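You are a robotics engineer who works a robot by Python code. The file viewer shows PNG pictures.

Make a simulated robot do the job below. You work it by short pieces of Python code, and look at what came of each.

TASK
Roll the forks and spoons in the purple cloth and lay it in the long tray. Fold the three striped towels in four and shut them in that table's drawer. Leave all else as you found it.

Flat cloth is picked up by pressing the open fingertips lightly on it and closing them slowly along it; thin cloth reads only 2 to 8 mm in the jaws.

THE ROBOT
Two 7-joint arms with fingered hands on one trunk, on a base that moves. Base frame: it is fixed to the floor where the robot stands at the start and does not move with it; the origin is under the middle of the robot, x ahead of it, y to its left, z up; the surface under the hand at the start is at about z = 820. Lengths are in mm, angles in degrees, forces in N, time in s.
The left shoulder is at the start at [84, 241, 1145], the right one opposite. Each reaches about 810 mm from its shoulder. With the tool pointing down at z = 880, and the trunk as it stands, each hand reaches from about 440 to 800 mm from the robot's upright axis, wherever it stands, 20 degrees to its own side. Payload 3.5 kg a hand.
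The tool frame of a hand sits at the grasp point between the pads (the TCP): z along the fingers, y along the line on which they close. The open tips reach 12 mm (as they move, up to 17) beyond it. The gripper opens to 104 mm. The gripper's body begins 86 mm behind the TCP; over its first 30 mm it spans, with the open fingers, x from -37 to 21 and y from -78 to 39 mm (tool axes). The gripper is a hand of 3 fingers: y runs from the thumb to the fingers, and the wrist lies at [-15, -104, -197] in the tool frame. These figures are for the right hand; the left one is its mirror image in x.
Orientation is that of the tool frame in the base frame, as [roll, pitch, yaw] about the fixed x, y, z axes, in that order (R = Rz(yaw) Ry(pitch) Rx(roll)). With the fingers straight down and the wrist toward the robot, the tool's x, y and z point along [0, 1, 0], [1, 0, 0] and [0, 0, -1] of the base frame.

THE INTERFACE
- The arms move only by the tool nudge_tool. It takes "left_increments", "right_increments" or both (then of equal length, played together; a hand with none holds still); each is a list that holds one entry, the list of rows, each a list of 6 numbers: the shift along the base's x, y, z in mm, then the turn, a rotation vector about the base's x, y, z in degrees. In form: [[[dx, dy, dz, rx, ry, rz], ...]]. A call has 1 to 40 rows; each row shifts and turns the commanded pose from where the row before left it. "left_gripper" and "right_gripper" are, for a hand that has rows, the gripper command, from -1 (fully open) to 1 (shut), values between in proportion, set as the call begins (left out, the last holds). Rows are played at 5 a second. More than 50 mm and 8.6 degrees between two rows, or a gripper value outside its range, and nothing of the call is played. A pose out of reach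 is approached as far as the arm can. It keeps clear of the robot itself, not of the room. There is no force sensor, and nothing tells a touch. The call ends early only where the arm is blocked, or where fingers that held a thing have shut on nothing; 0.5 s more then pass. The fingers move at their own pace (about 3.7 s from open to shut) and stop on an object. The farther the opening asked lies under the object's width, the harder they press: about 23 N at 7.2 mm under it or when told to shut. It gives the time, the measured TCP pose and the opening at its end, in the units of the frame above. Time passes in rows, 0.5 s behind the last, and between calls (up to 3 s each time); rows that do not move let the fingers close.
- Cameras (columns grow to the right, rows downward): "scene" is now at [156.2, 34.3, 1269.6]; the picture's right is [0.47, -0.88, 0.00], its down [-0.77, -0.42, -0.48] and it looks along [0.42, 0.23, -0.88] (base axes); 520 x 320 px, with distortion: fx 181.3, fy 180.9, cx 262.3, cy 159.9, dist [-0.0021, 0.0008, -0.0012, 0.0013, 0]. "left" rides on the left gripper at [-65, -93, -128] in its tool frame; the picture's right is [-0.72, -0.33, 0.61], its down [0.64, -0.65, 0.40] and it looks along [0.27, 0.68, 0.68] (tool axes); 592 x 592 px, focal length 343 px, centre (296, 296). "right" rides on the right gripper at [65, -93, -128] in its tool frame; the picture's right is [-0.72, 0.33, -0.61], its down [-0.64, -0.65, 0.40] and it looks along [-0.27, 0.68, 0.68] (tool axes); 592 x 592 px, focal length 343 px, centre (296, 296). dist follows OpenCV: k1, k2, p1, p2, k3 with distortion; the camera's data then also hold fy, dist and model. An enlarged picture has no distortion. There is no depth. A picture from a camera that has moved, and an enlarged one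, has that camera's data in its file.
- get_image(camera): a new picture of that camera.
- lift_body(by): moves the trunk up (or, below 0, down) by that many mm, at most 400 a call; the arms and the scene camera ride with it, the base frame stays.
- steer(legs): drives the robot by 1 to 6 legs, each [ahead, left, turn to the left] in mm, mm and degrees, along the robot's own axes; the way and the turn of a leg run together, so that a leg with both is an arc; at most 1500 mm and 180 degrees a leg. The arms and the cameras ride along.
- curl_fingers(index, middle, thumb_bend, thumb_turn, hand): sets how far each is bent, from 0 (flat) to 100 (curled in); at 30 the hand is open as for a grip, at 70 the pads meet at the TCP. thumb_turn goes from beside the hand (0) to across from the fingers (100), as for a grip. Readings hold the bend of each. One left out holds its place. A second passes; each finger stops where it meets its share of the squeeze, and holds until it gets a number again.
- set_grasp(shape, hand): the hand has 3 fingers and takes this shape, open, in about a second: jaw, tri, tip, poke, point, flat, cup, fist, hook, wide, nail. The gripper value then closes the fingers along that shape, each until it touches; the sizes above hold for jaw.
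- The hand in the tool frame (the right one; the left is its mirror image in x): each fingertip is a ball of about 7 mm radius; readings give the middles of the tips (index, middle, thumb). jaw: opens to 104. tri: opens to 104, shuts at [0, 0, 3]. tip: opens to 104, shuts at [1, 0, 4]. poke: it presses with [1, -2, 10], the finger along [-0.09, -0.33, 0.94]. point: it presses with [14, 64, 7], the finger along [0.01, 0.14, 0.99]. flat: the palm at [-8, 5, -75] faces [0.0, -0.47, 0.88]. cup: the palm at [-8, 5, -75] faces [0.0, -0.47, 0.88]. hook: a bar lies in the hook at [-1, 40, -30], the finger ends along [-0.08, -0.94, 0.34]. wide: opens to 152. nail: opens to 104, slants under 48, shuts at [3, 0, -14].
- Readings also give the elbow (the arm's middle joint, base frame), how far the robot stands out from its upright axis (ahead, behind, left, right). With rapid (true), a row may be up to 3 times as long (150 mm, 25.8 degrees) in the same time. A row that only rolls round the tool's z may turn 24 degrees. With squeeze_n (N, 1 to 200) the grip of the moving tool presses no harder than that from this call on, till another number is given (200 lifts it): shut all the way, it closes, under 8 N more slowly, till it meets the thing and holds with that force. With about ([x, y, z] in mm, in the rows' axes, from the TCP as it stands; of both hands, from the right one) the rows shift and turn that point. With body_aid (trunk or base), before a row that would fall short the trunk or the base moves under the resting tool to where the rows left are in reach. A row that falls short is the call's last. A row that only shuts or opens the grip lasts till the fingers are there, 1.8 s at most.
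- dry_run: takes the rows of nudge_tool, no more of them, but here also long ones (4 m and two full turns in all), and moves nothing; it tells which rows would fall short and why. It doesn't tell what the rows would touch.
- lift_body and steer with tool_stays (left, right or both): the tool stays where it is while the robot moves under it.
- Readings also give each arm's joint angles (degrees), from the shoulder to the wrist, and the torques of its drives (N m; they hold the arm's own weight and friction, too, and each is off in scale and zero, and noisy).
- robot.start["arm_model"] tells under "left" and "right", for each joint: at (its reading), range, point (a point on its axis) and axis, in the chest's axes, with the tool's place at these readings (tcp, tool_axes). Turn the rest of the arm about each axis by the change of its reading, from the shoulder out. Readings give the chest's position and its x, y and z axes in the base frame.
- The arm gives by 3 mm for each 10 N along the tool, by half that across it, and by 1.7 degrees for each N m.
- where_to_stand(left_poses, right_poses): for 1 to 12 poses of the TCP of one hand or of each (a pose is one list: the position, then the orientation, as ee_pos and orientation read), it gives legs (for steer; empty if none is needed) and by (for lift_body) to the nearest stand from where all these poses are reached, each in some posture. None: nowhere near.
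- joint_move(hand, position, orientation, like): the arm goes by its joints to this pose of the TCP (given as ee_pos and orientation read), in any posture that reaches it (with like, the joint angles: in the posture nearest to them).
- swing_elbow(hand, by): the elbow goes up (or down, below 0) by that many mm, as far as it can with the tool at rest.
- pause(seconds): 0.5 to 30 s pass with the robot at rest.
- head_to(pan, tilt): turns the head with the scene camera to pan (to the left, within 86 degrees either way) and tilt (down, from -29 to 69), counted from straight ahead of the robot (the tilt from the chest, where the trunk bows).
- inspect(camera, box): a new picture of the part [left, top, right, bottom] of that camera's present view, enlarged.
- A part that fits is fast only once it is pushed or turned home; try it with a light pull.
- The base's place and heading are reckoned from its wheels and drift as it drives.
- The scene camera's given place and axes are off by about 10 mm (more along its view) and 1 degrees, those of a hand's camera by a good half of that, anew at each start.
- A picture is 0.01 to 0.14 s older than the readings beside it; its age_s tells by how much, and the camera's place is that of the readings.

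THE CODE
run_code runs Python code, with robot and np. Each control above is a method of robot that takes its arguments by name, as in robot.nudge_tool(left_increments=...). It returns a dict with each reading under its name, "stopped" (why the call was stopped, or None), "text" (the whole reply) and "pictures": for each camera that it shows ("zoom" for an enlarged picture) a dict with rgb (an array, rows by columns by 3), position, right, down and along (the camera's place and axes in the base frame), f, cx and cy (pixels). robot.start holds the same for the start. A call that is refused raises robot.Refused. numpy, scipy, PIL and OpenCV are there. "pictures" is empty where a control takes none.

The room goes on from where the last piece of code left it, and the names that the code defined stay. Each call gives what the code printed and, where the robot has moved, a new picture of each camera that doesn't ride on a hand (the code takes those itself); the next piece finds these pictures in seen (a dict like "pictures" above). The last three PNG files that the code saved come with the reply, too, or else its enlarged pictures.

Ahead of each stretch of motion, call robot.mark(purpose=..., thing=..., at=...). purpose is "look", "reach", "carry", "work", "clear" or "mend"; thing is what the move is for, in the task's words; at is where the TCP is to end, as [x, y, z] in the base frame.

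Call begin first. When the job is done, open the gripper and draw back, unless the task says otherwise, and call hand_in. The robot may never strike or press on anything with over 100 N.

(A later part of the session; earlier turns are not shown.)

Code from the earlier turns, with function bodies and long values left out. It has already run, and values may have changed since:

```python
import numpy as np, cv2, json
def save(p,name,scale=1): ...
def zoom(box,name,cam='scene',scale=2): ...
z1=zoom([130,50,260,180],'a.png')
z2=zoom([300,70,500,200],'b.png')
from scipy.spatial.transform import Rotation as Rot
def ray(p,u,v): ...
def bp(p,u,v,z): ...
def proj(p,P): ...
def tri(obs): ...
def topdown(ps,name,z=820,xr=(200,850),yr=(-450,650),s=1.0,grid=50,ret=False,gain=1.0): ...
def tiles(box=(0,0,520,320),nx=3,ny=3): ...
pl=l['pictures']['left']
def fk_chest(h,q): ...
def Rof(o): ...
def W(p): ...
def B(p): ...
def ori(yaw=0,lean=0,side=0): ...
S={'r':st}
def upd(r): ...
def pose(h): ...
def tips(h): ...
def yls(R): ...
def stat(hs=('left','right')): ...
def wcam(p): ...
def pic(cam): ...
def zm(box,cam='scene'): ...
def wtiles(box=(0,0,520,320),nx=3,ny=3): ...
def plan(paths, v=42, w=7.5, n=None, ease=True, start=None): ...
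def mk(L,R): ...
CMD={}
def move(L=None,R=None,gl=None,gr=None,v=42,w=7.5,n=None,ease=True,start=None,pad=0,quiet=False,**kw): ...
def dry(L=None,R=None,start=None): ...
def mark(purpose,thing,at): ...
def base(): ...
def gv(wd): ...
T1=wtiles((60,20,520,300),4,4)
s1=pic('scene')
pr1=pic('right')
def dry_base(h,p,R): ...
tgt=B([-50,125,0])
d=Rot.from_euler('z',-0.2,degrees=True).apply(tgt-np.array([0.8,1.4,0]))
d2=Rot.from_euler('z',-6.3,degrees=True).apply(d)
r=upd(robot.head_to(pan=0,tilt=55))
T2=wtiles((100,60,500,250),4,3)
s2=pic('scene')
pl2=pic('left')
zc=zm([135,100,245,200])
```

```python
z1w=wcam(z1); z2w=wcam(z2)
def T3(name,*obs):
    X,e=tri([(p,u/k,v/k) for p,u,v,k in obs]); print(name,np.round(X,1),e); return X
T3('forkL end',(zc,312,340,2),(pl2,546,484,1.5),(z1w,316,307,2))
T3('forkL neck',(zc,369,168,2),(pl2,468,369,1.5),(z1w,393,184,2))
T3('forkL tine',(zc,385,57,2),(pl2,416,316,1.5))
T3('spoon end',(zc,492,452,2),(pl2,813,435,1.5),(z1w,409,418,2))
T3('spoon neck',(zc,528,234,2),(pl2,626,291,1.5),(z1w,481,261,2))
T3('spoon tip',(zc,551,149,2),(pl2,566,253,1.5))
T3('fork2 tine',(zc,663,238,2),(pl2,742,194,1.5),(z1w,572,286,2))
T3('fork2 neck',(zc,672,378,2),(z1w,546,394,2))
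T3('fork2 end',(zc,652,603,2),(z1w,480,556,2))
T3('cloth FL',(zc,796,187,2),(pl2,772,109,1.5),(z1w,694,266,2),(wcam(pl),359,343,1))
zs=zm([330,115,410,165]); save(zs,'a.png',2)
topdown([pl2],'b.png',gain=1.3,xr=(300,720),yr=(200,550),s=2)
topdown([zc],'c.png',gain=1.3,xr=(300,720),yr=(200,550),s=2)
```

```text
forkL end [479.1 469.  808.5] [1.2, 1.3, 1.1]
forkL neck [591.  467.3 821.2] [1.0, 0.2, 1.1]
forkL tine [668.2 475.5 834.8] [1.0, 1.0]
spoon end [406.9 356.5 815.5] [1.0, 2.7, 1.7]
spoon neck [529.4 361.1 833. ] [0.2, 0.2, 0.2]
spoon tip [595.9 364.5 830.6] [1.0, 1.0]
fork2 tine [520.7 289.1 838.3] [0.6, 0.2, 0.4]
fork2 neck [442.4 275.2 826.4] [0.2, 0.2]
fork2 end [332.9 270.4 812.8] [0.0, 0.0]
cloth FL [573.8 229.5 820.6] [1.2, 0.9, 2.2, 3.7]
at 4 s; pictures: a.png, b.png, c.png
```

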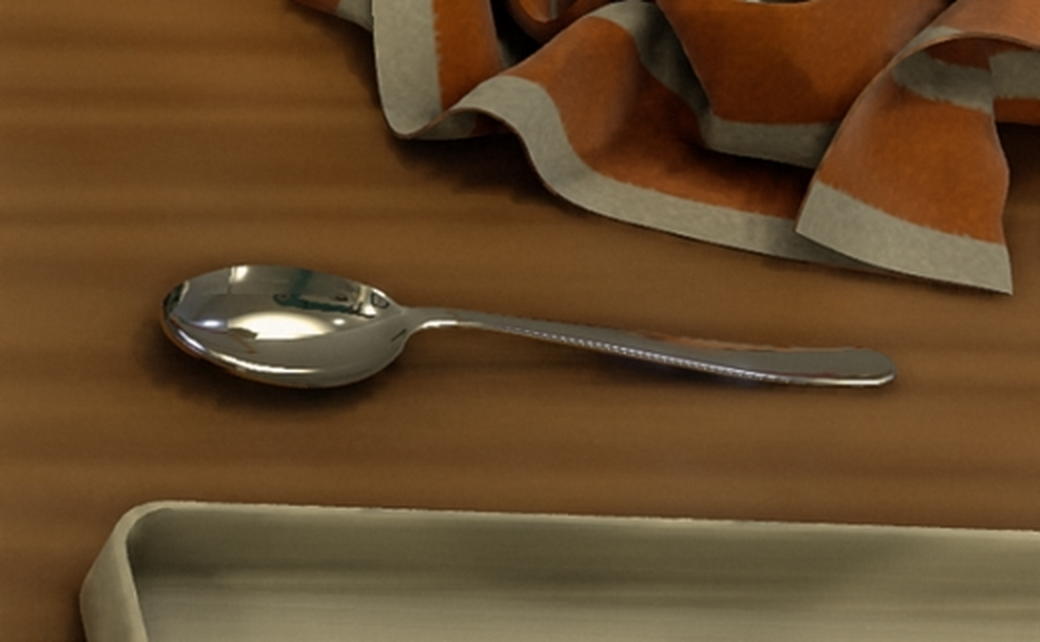

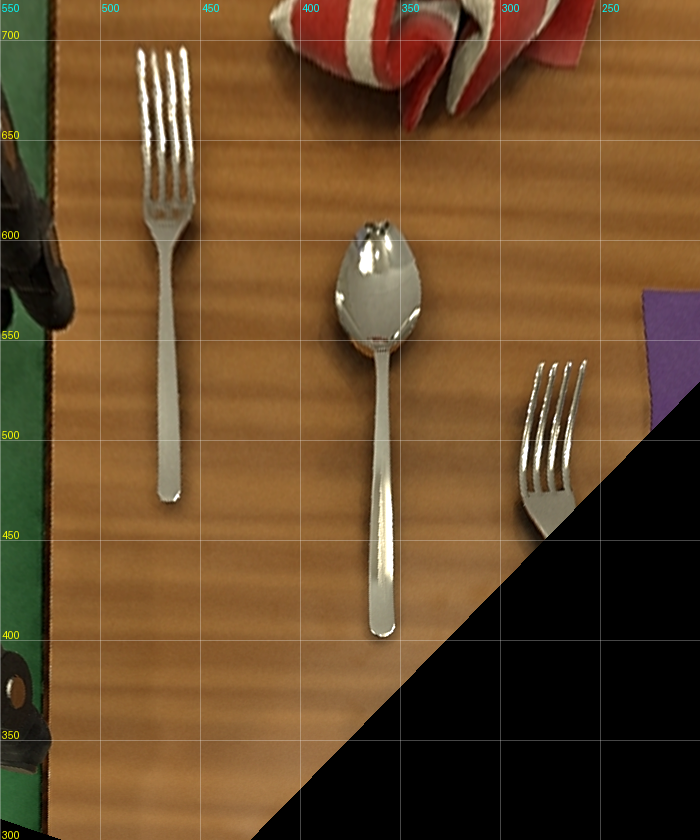

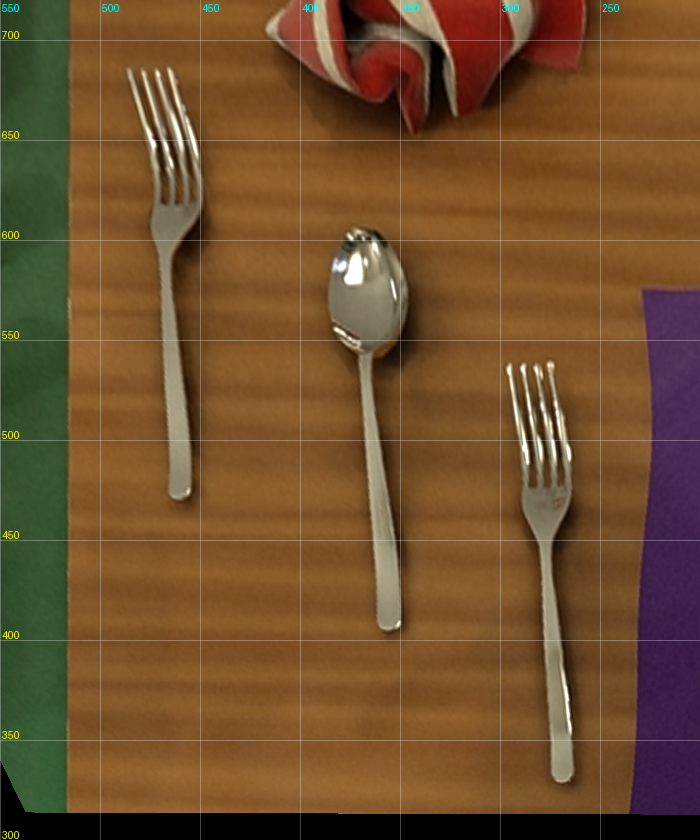

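```python
T3('R neck',(zs,412,318,2),(pr1,318,557,1.5))
print(bp(zs,412/2,318/2,834),bp(pr1,318/1.5,557/1.5,834),bp(zs,895/2,368/2,822))
mark('reach','spoons',[511,-213,865])
r=move(L=[([480,390,915],ori(-60)),([511,360,870],ori(-88))],R=[([500,-170,925],ori(4)),([512,-213,865],ori(-3))],gl=gv(40),gr=gv(40))
print(r['left_fingertips'],r['right_fingertips'])
pr3=pic('right'); pl3=pic('left'); save(pr3,'a.png',1.5); save(pl3,'b.png',1.5)
```

```text
R neck [ 516.8 -196.6  831.2] [2.2, 2.2]
[ 512.19793363 -195.50675014  834.        ] [ 517.34083619 -194.68463007  834.        ] [ 505.37489081 -322.69016454  822.        ]
t 7.6 stopped None
left [510.3 359.8 870.5] [-88.    0.1  -0.2] w 38.9 q [63.6, 34.4, -35.7, 71.6, 85.3, -91.8, -65.3] elbow [ 255.  523. 1009.] tau [11.99, 4.23, 6.73, 4.77, 0.57, 0.12, 0.1]
right [ 511.7 -213.   865.1] [-2.8 -0.1  0.1] w 39.7 q [90.8, 65.5, -93.5, 104.7, -126.9, 54.2, -125.1] elbow [ 179. -376. 1118.] tau [9.66, 1.96, 6.9, 0.51, -0.4, -0.67, -0.01]
[[-5.9, 27.7, 4.3], [11.5, 26.3, 4.1], [0.0, -27.9, 2.9]] [[6.1, 27.2, 4.1], [-11.1, 27.0, 4.5], [-0.3, -28.0, 3.2]]
at 8 s; pictures: scene, a.png, b.png
```

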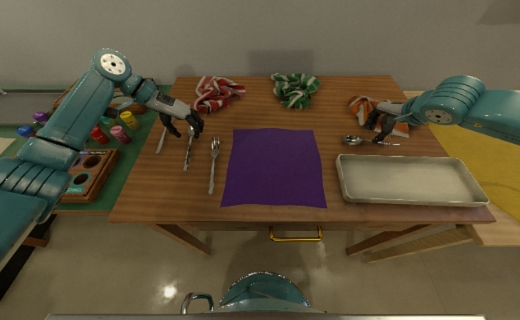

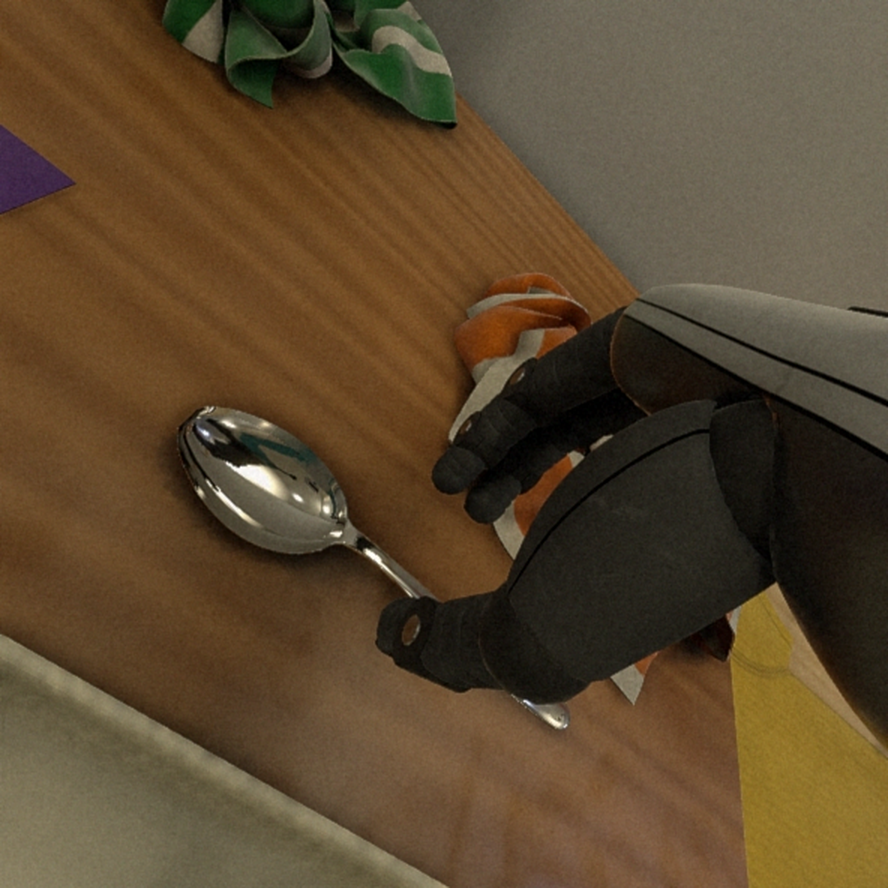

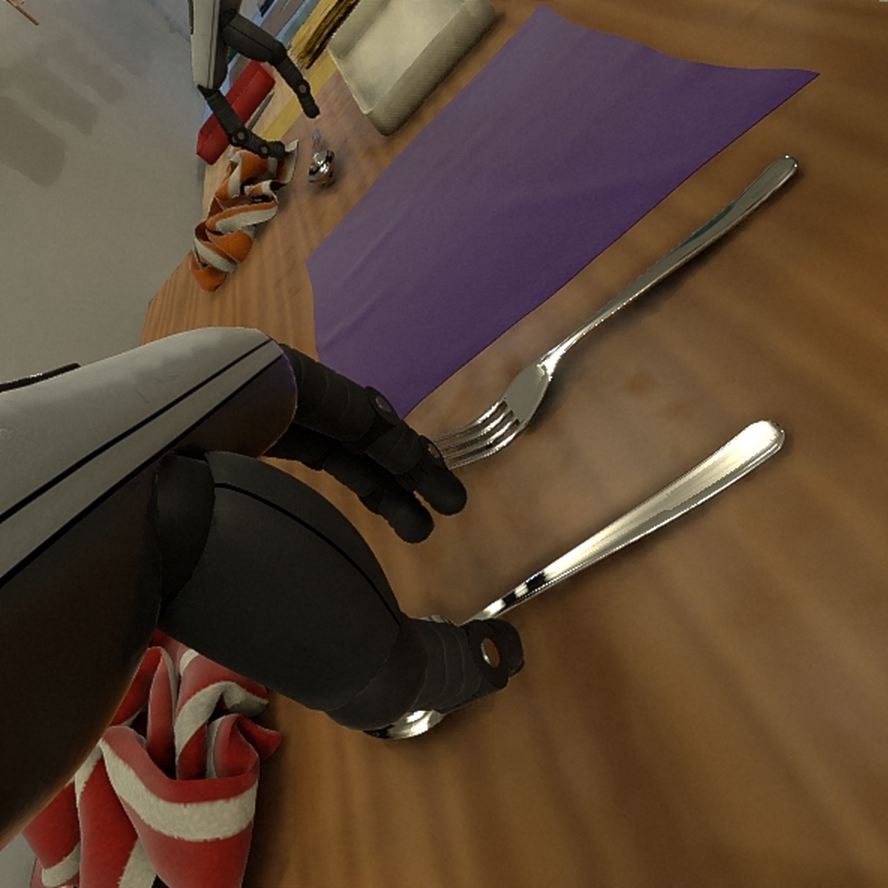

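```python
print(proj(pr3,tips('right'))*1.5); print(proj(pl3,tips('left'))*1.5)
T3('R neck',(pr3,352,536,1.5),(pr1,318,557,1.5))
T3('R neck',(pr3,352,536,1.5),(zs,412,318,2))
T3('R end',(pr3,566,724,1.5),(zs,895,368,2))
T3('L spoon end',(pl3,780,428,1.5),(pl2,813,435,1.5))
T3('L spoon end',(pl3,780,428,1.5),(zc,492,452,2))
T3('fork2 end',(pl3,794,159,1.5),(zc,652,603,2))
T3('fork2 neck',(pl3,548,362,1.5),(zc,672,378,2))
T3('cloth NL',(pl3,820,73,1.5),(s2,221.5,207,1))
print(bp(pl3,820/1.5,73/1.5,820),bp(pl3,541/1.5,5/1.5,820),bp(pr3,76/1.5,184/1.5,820))
zz=zm([0,0,296,296],'left'); save(zz,'a.png',1.5)
```

```text
[[443.7059428  480.94226013]
 [476.18414103 510.36145552]
 [400.00508565 626.48641169]]
[[443.02699655 479.1233055 ]
 [410.72371065 510.44885155]
 [487.16904054 621.14108646]]
R neck [ 521.6 -197.9  824. ] [1.0, 1.0]
R neck [ 515.1 -196.5  832. ] [1.1, 1.1]
R end [ 504.6 -322.4  824.1] [1.3, 1.3]
L spoon end [405.8 358.3 808. ] [3.0, 3.0]
L spoon end [408.  360.7 811.3] [3.3, 3.3]
fork2 end [328.5 271.2 816.5] [3.2, 3.2]
fork2 neck [450.6 276.9 819.4] [2.7, 2.7]
cloth NL [291.4 237.9 814.1] [4.8, 4.8]
[293.27187843 248.39665382 820.        ] [291.26289197 -28.21365744 820.        ] [577.03415526 -42.88873476 820.        ]
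at 8 s; pictures: a.png
```

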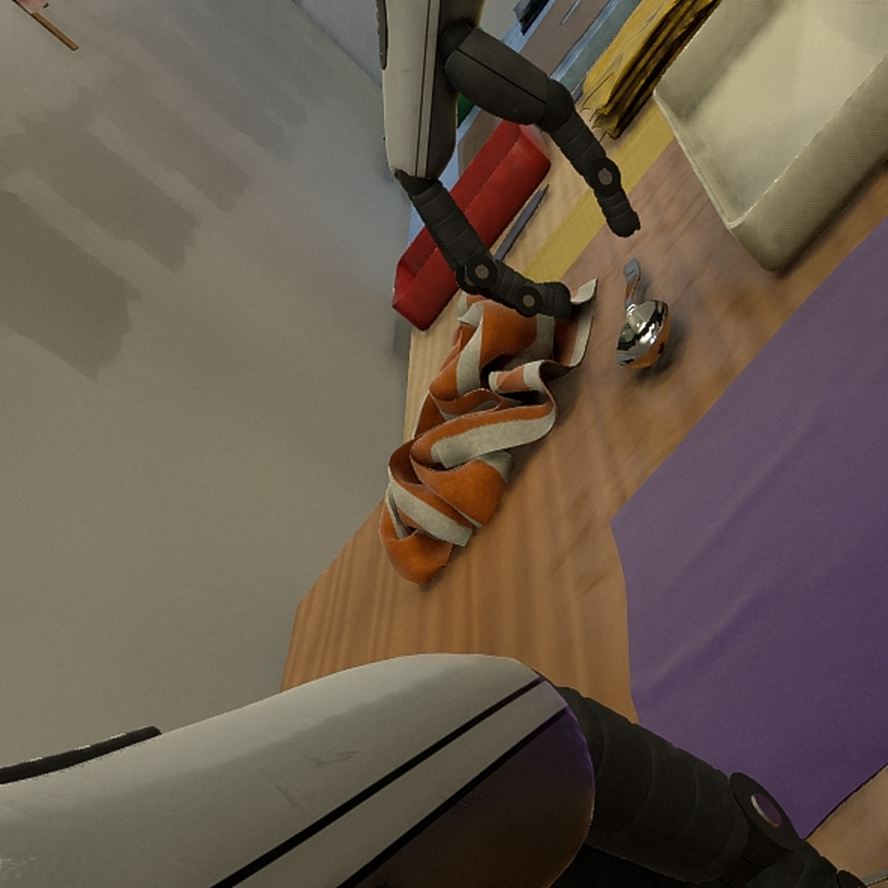

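```python
mark('reach','spoon',[514,-213,830])
r=move(R=[([514,-213,840],ori(-4)),([514,-213,830],None)],v=12)
print(r['right_fingertips'],r['right_bend'],tips('right'))
pr4=pic('right'); save(pr4,'a.png',1.5)
zz=zm([150,0,280,130],'left'); save(zz,'b.png',1.5)
```

```text
t 8.8 stopped None
right [ 514.4 -213.3  832.3] [-4.  -0.  -0.3] w 39.7 q [86.8, 63.5, -94.4, 102.2, -132.0, 51.7, -121.1] elbow [ 186. -370. 1105.] tau [8.07, 1.47, 5.71, 0.67, -0.16, -0.46, 0.02]
[[6.1, 27.2, 4.1], [-11.1, 27.0, 4.5], [-0.3, -28.0, 3.2]] [55.0, 55.0, 55.0, 100.0] [[ 541.99167513 -209.1057436   828.16811682]
 [ 540.59222132 -226.25174805  827.85818088]
 [ 486.48003296 -211.63480777  829.10161465]]
at 9 s; pictures: scene, a.png, b.png
```

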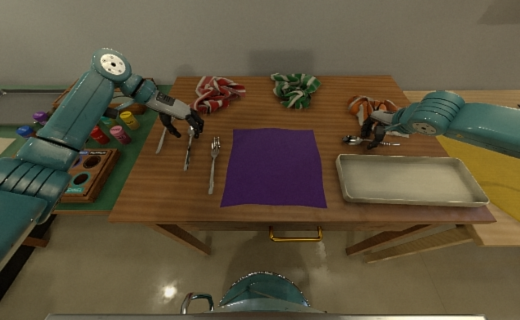

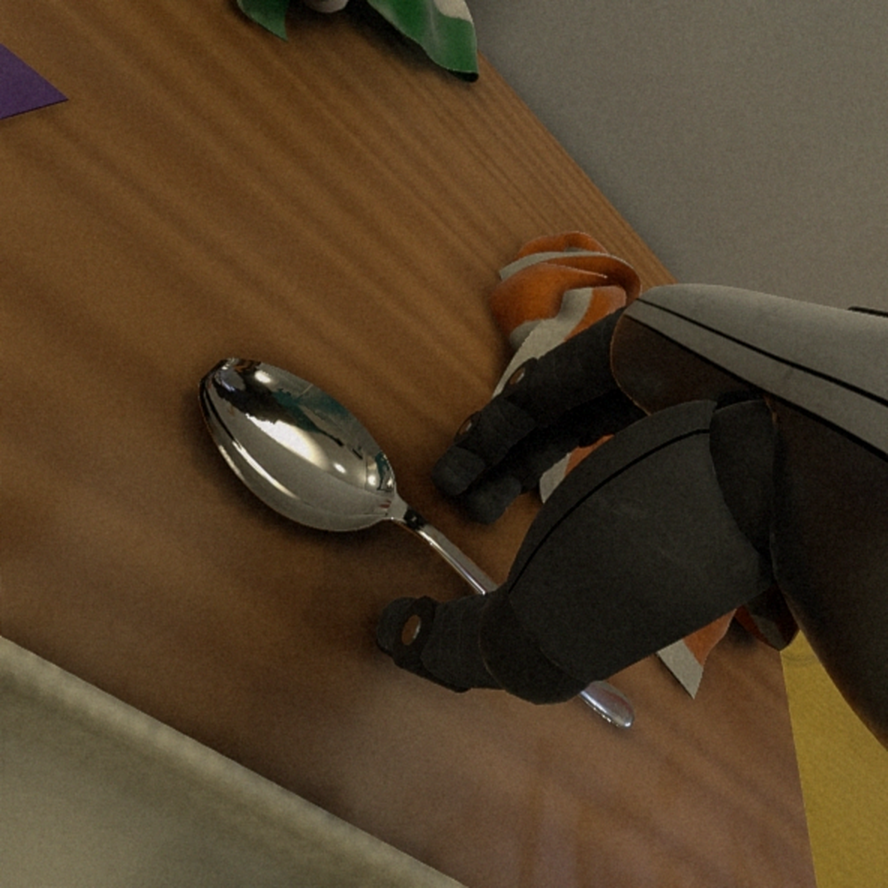

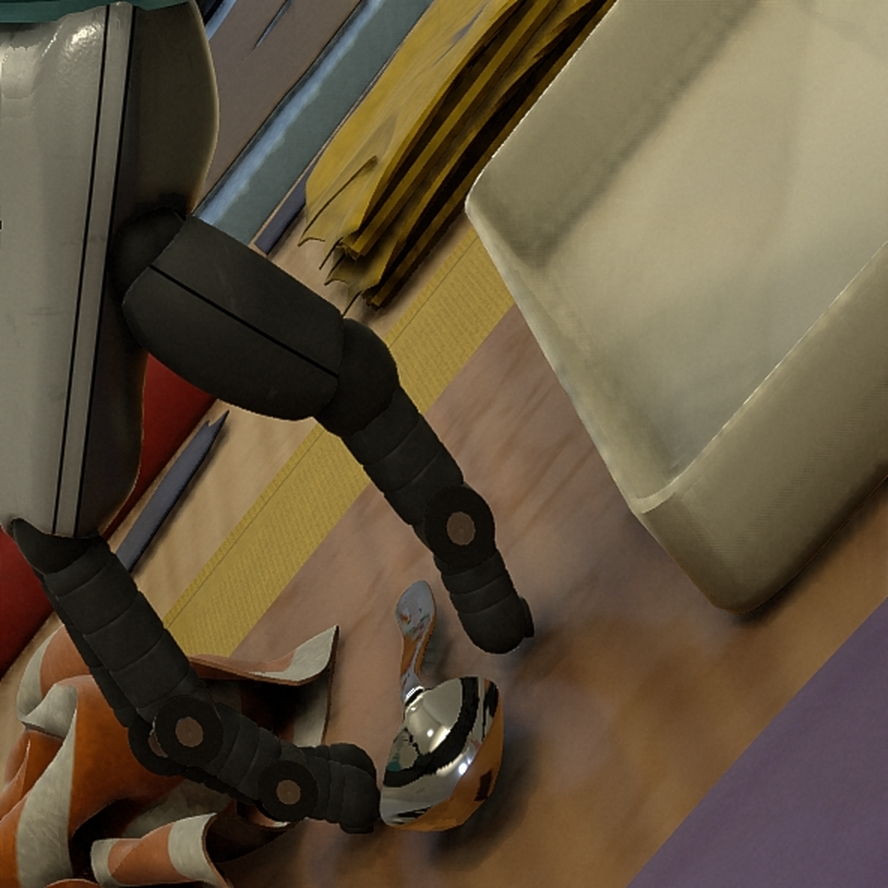

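```python
def rows(h,rr,g=None,**kw):
    a={h+'_increments':[[list(map(float,np.r_[B(x[:3]),B(x[3:]) if len(x)>3 else [0,0,0]])) for x in rr]]}
    if g is not None: a[h+'_gripper']=g
    r=upd(robot.nudge_tool(**a,**kw)); return r
Z=[0,0,0]
r=rows('right',[[0,0,2]]+[Z]*6,g=1,squeeze_n=15); stat(['right']); print(r['right_fingertips'],r['right_bend'])
mark('carry','spoon',[467,92,850])
r=rows('right',[[0,0,6],[0,0,12],[0,0,20],[0,0,20]]); stat(['right'])
pr5=pic('right'); save(pr5,'a.png',1.5)
zz=zm([120,0,280,160],'left'); save(zz,'b.png',1.5)
```

```text
t 10.7 stopped None
right [ 514.4 -213.2  833. ] [-4.  -0.1 -0.3] w 0.0 q [86.9, 63.4, -94.3, 102.2, -131.8, 51.9, -121.2] elbow [ 186. -370. 1105.] tau [9.81, 2.69, 6.27, 1.26, -0.18, -0.37, -0.03]
[[5.2, 6.6, 4.9], [-10.7, 4.0, 5.7], [0.7, -8.5, 4.5]] [68.0, 70.0, 70.0, 100.0]
t 12.1 stopped None
right [ 513.7 -213.5  889.9] [-4.  -0.1 -0.3] w 0.0 q [92.6, 65.6, -91.1, 105.7, -124.8, 58.6, -125.9] elbow [ 179. -376. 1124.] tau [10.11, 1.16, 7.23, 0.15, -0.37, -0.68, -0.04]
at 12 s; pictures: scene, a.png, b.png
```

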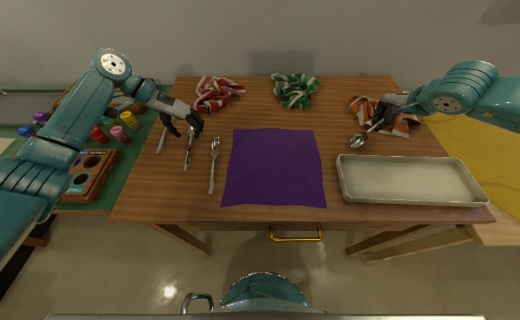

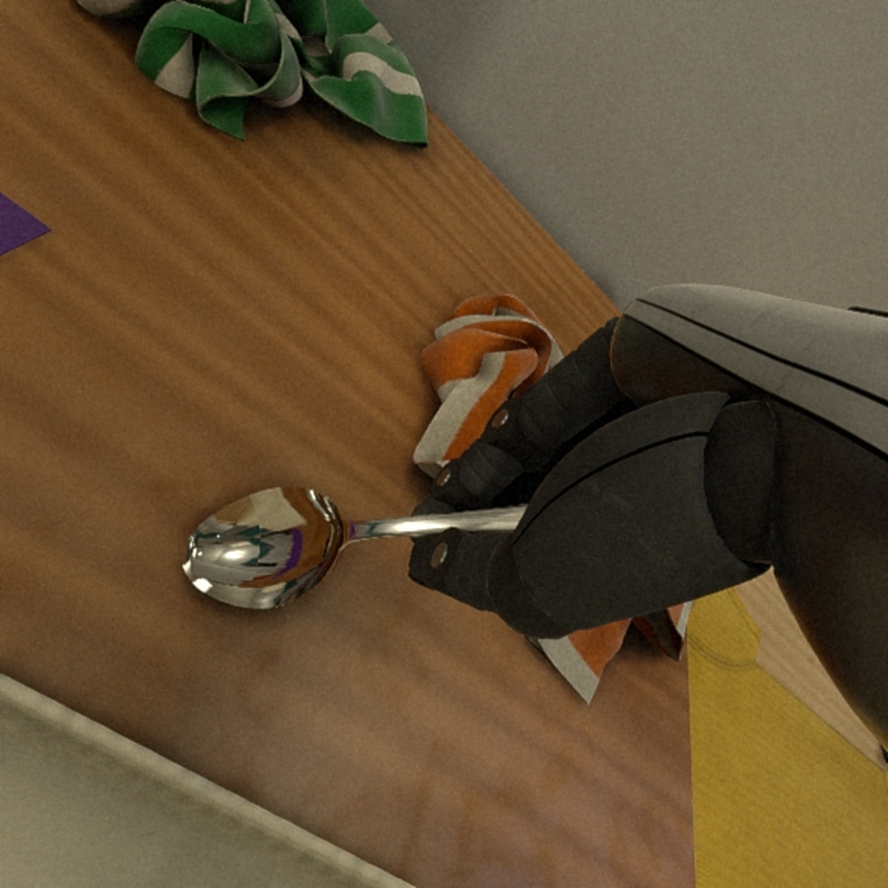

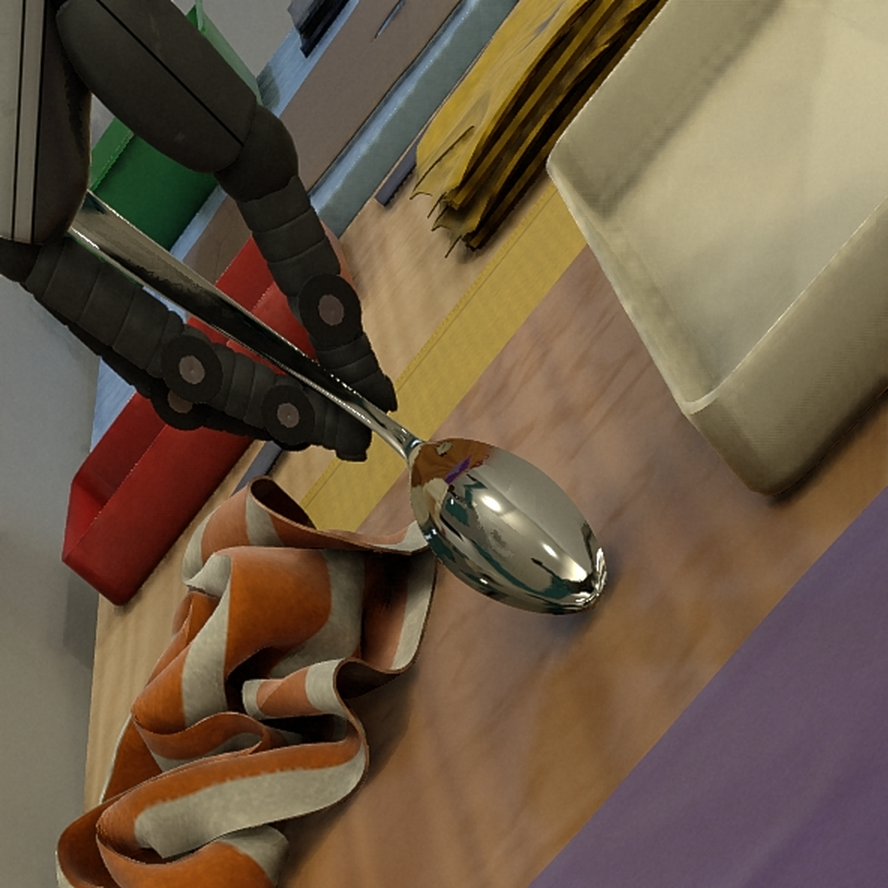

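```python
T3('tip',(pr5,185,568,1.5),(zz,603,585,1.5))
T3('neck',(pr5,350,531,1.5),(zz,415,447,1.5))
zs=zm([335,95,425,155]); save(zs,'a.png',2)
print(tips('right'))
```

```text
tip [ 493.1 -158.8  816.7] [0.3, 0.3]
neck [ 509.3 -190.6  869.8] [2.3, 2.3]
[[ 517.93686929 -208.20962352  886.56392218]
 [ 513.76700041 -224.85484726  887.45763369]
 [ 508.20656193 -212.63521315  887.80701318]]
at 12 s; pictures: a.png
```

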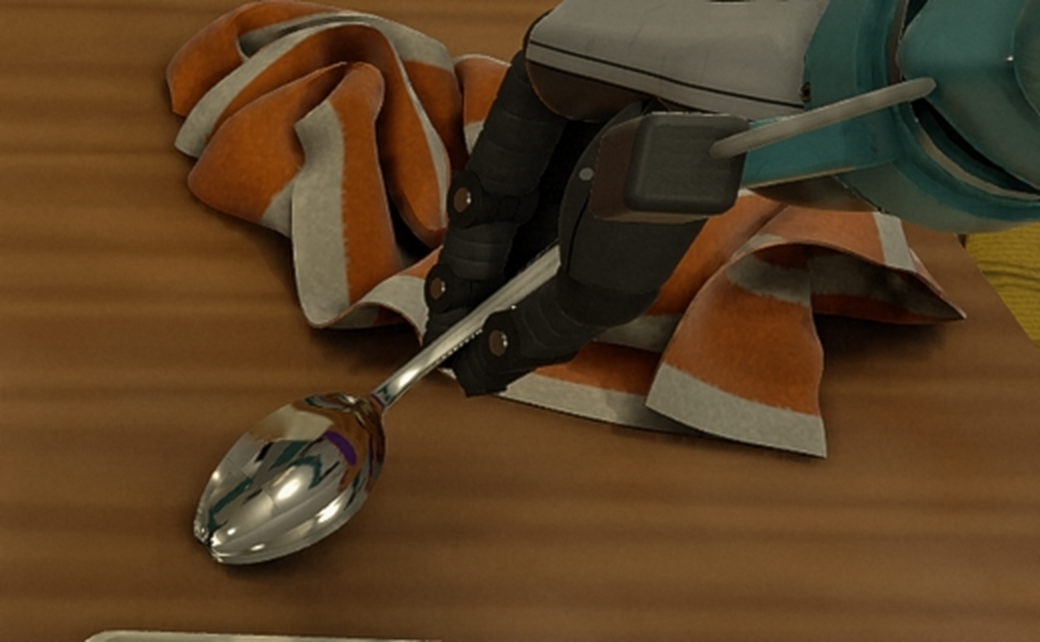

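```python
CMD['right']=(np.array([514,-213,890.]),ori(-4)); CMD['left']=(np.array([511,360,870.]),ori(-88))
_plan=plan
def move(L=None,R=None,gl=None,gr=None,v=42,w=7.5,n=None,ease=True,pad=0,quiet=False,**kw):
    d=mk(L,R)
    for h in d:
        c=CMD.get(h); p,Rm=pose(h)
        if c is None or np.linalg.norm(c[0]-p)>14: CMD[h]=(p,Rm)
    rws=plan(d,v,w,n,ease,CMD)
    for h in rws: rws[h]=rws[h]+[[0]*6]*pad
    N=len(next(iter(rws.values()))); r=None
    for i in range(0,N,40):
        a={h+'_increments':[rws[h][i:i+40]] for h in rws}
        if gl is not None: a['left_gripper']=gl
        if gr is not None: a['right_gripper']=gr
        r=upd(robot.nudge_tool(**a,**kw))
        if r['stopped']: break
    for h,wp in d.items():
        p,Rm=CMD[h]
        for q,Q in wp:
            if q is not None: p=np.asarray(q,float)
            if Q is not None: Rm=Q
        CMD[h]=(p,Rm)
        if r['stopped']: CMD[h]=None
    if r['stopped']: print(r['text'][:400])
    if r['stopped'] or not quiet: stat(list(d))
    return r
def grip(gl=None,gr=None,n=5,**kw):
    a={}
    if gl is not None: a.update(left_increments=[[[0]*6]*n],left_gripper=gl)
    if gr is not None: a.update(right_increments=[[[0]*6]*n],right_gripper=gr)
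    return upd(robot.nudge_tool(**a,**kw))
r=move(R=([514,-205,915],None),v=10)
pr6=pic('right'); save(pr6,'a.png',1.5); print(r['right_fingertips'],r['right_bend'])
zz=zm([120,0,280,160],'left'); save(zz,'b.png',1.5)
```

```text
t 13.3 stopped None
right [ 513.7 -205.4  915.1] [-4.  -0.1 -0.4] w 0.0 q [95.1, 65.2, -89.4, 107.0, -122.5, 62.4, -126.4] elbow [ 182. -376. 1131.] tau [10.87, 1.44, 7.45, 0.36, -0.31, -0.56, -0.03]
[[5.6, 3.9, 3.3], [-11.3, 0.9, 2.5], [0.5, -5.5, 2.1]] [71.0, 72.0, 71.0, 100.0]
at 13 s; pictures: scene, a.png, b.png
```

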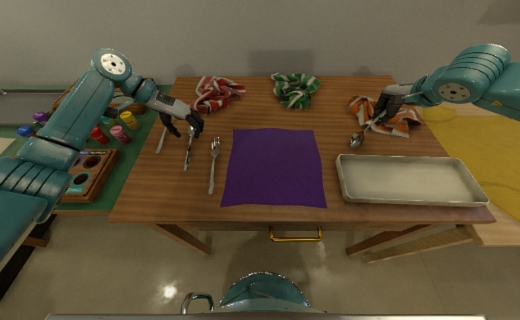

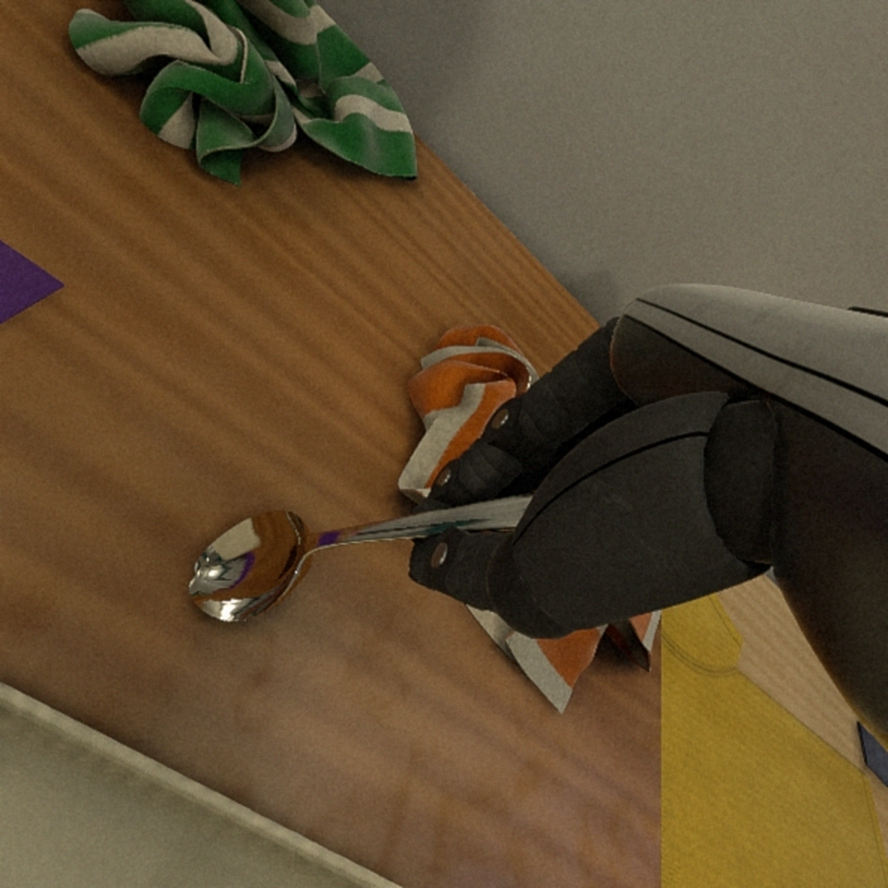

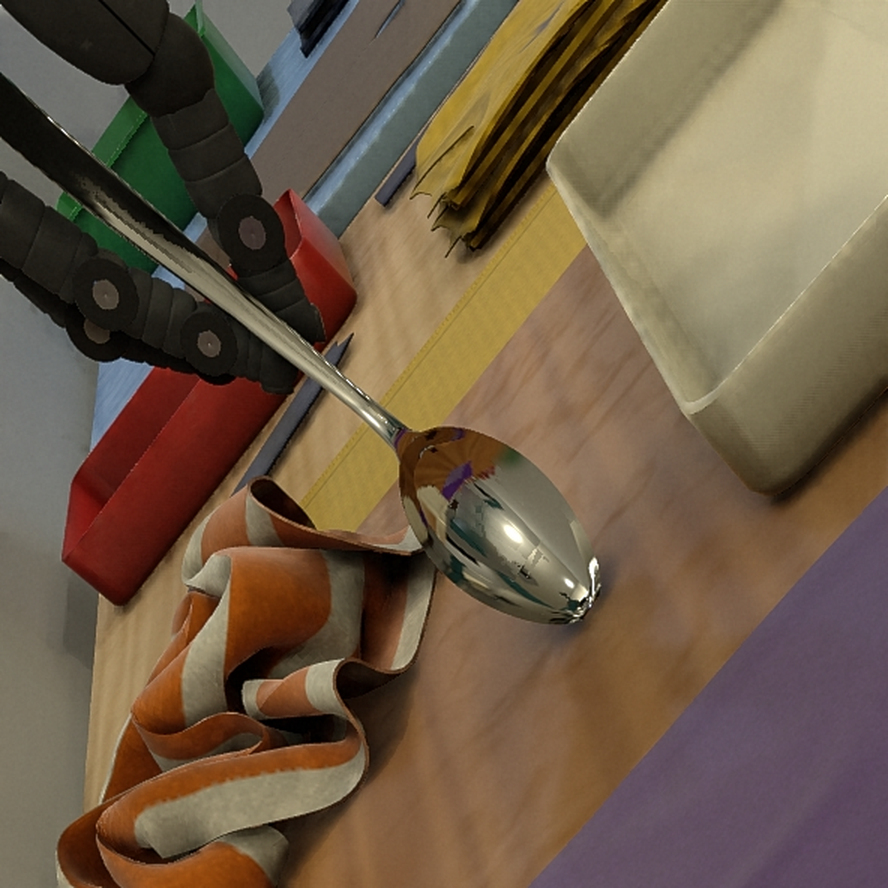

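```python
mark('mend','spoon',[512,-238,839])
r=move(R=[([513,-228,885],None),([512,-238,850],None),([512,-238,839],None)],v=16)
r=grip(gr=gv(26),n=4); stat(['right'])
pr6=pic('right'); save(pr6,'a.png',1.5); print(r['right_fingertips'],r['right_bend'])
zz=zm([170,50,250,130],'left'); save(zz,'b.png',1.5)
zs=zm([335,105,425,165]); save(zs,'c.png',2)
print(proj(zz,tips('right'))*1.5)
```

```text
t 15.1 stopped None
right [ 512.3 -238.6  839. ] [-4.  -0.1 -0.3] w 0.0 q [88.1, 66.5, -94.8, 101.1, -128.5, 49.7, -125.8] elbow [ 172. -379. 1111.] tau [9.37, 2.16, 7.08, 0.5, -0.37, -0.7, -0.04]
t 17.0 stopped None
right [ 512.1 -238.4  839.3] [-4.  -0.1 -0.3] w 26.7 q [88.1, 66.5, -94.8, 101.2, -128.6, 49.7, -125.7] elbow [ 172. -379. 1111.] tau [9.73, 2.33, 6.77, 0.73, -0.31, -0.62, 0.0]
[[5.9, 19.8, 4.5], [-10.3, 20.5, 4.2], [0.2, -21.3, 2.3]] [60.0, 60.0, 60.0, 100.0]
[[320.35079919 577.04011009]
 [309.1527899  543.55101665]
 [479.83877628 350.78199633]]
at 17 s; pictures: scene, a.png, b.png, c.png
```

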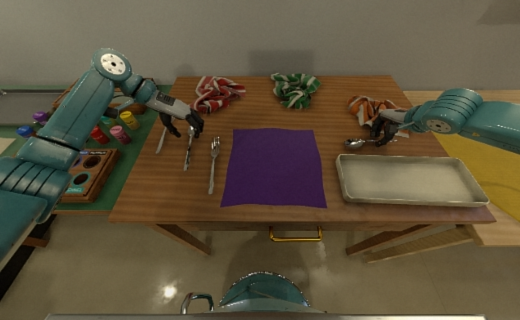

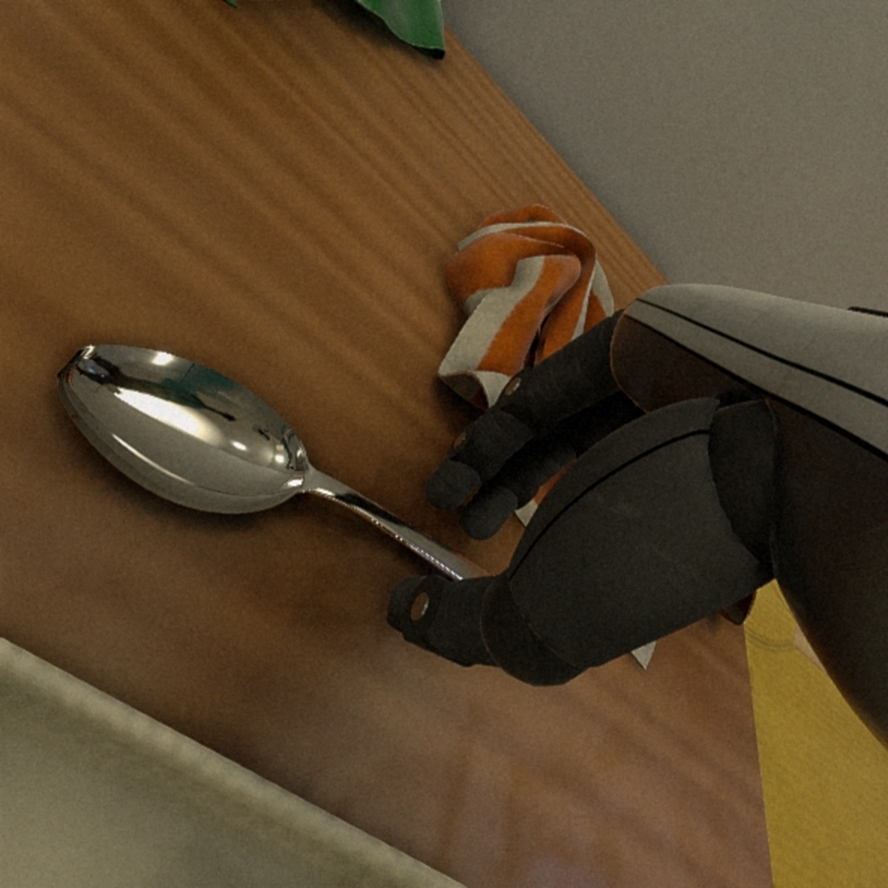

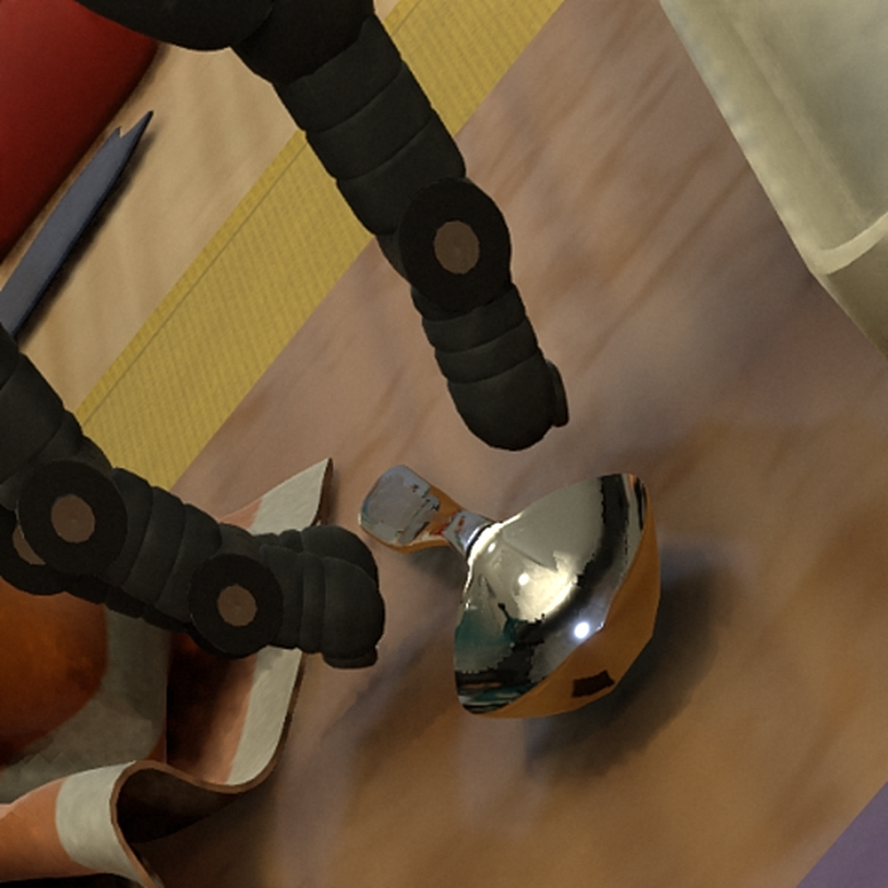

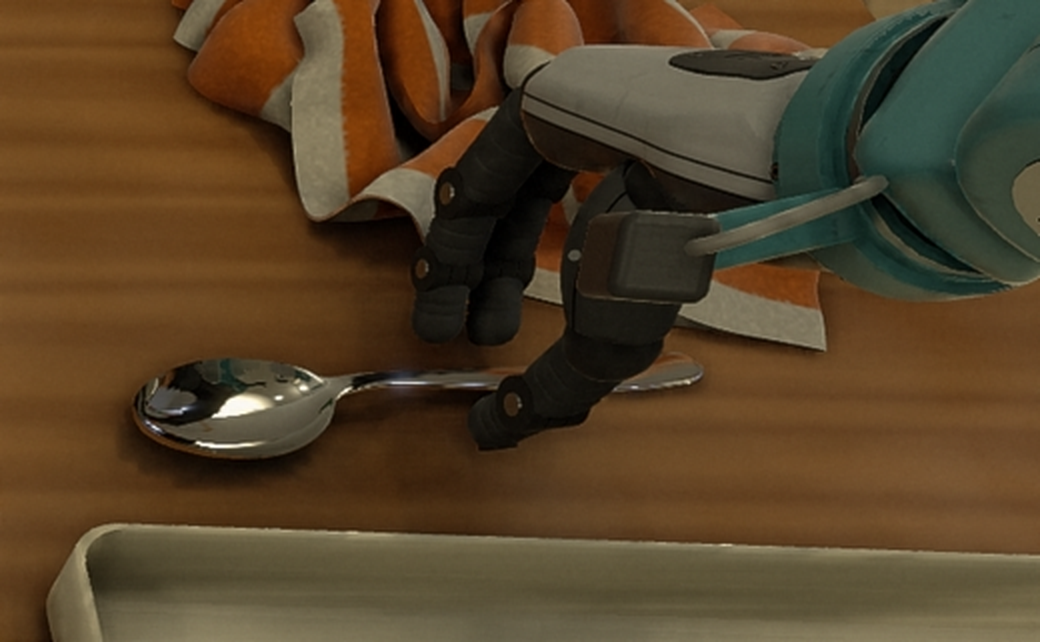

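```python
from scipy.optimize import least_squares
zA=zm([215,120,335,215]); save(zA,'a.png',2)
zB=zm([100,65,200,230]); save(zB,'b.png',2)
zL=zm([135,105,235,170]); save(zL,'c.png',2)
print(proj(zL,tips('left'))*2)
tipsR6=tips('right'); tipsL3=tips('left'); zzR=zz; zsR=zs
```

```text
[[623.46076851 293.10150448]
 [628.30895565 252.54725198]
 [446.48725747 281.62004858]]
at 17 s; pictures: a.png, b.png, c.png
```

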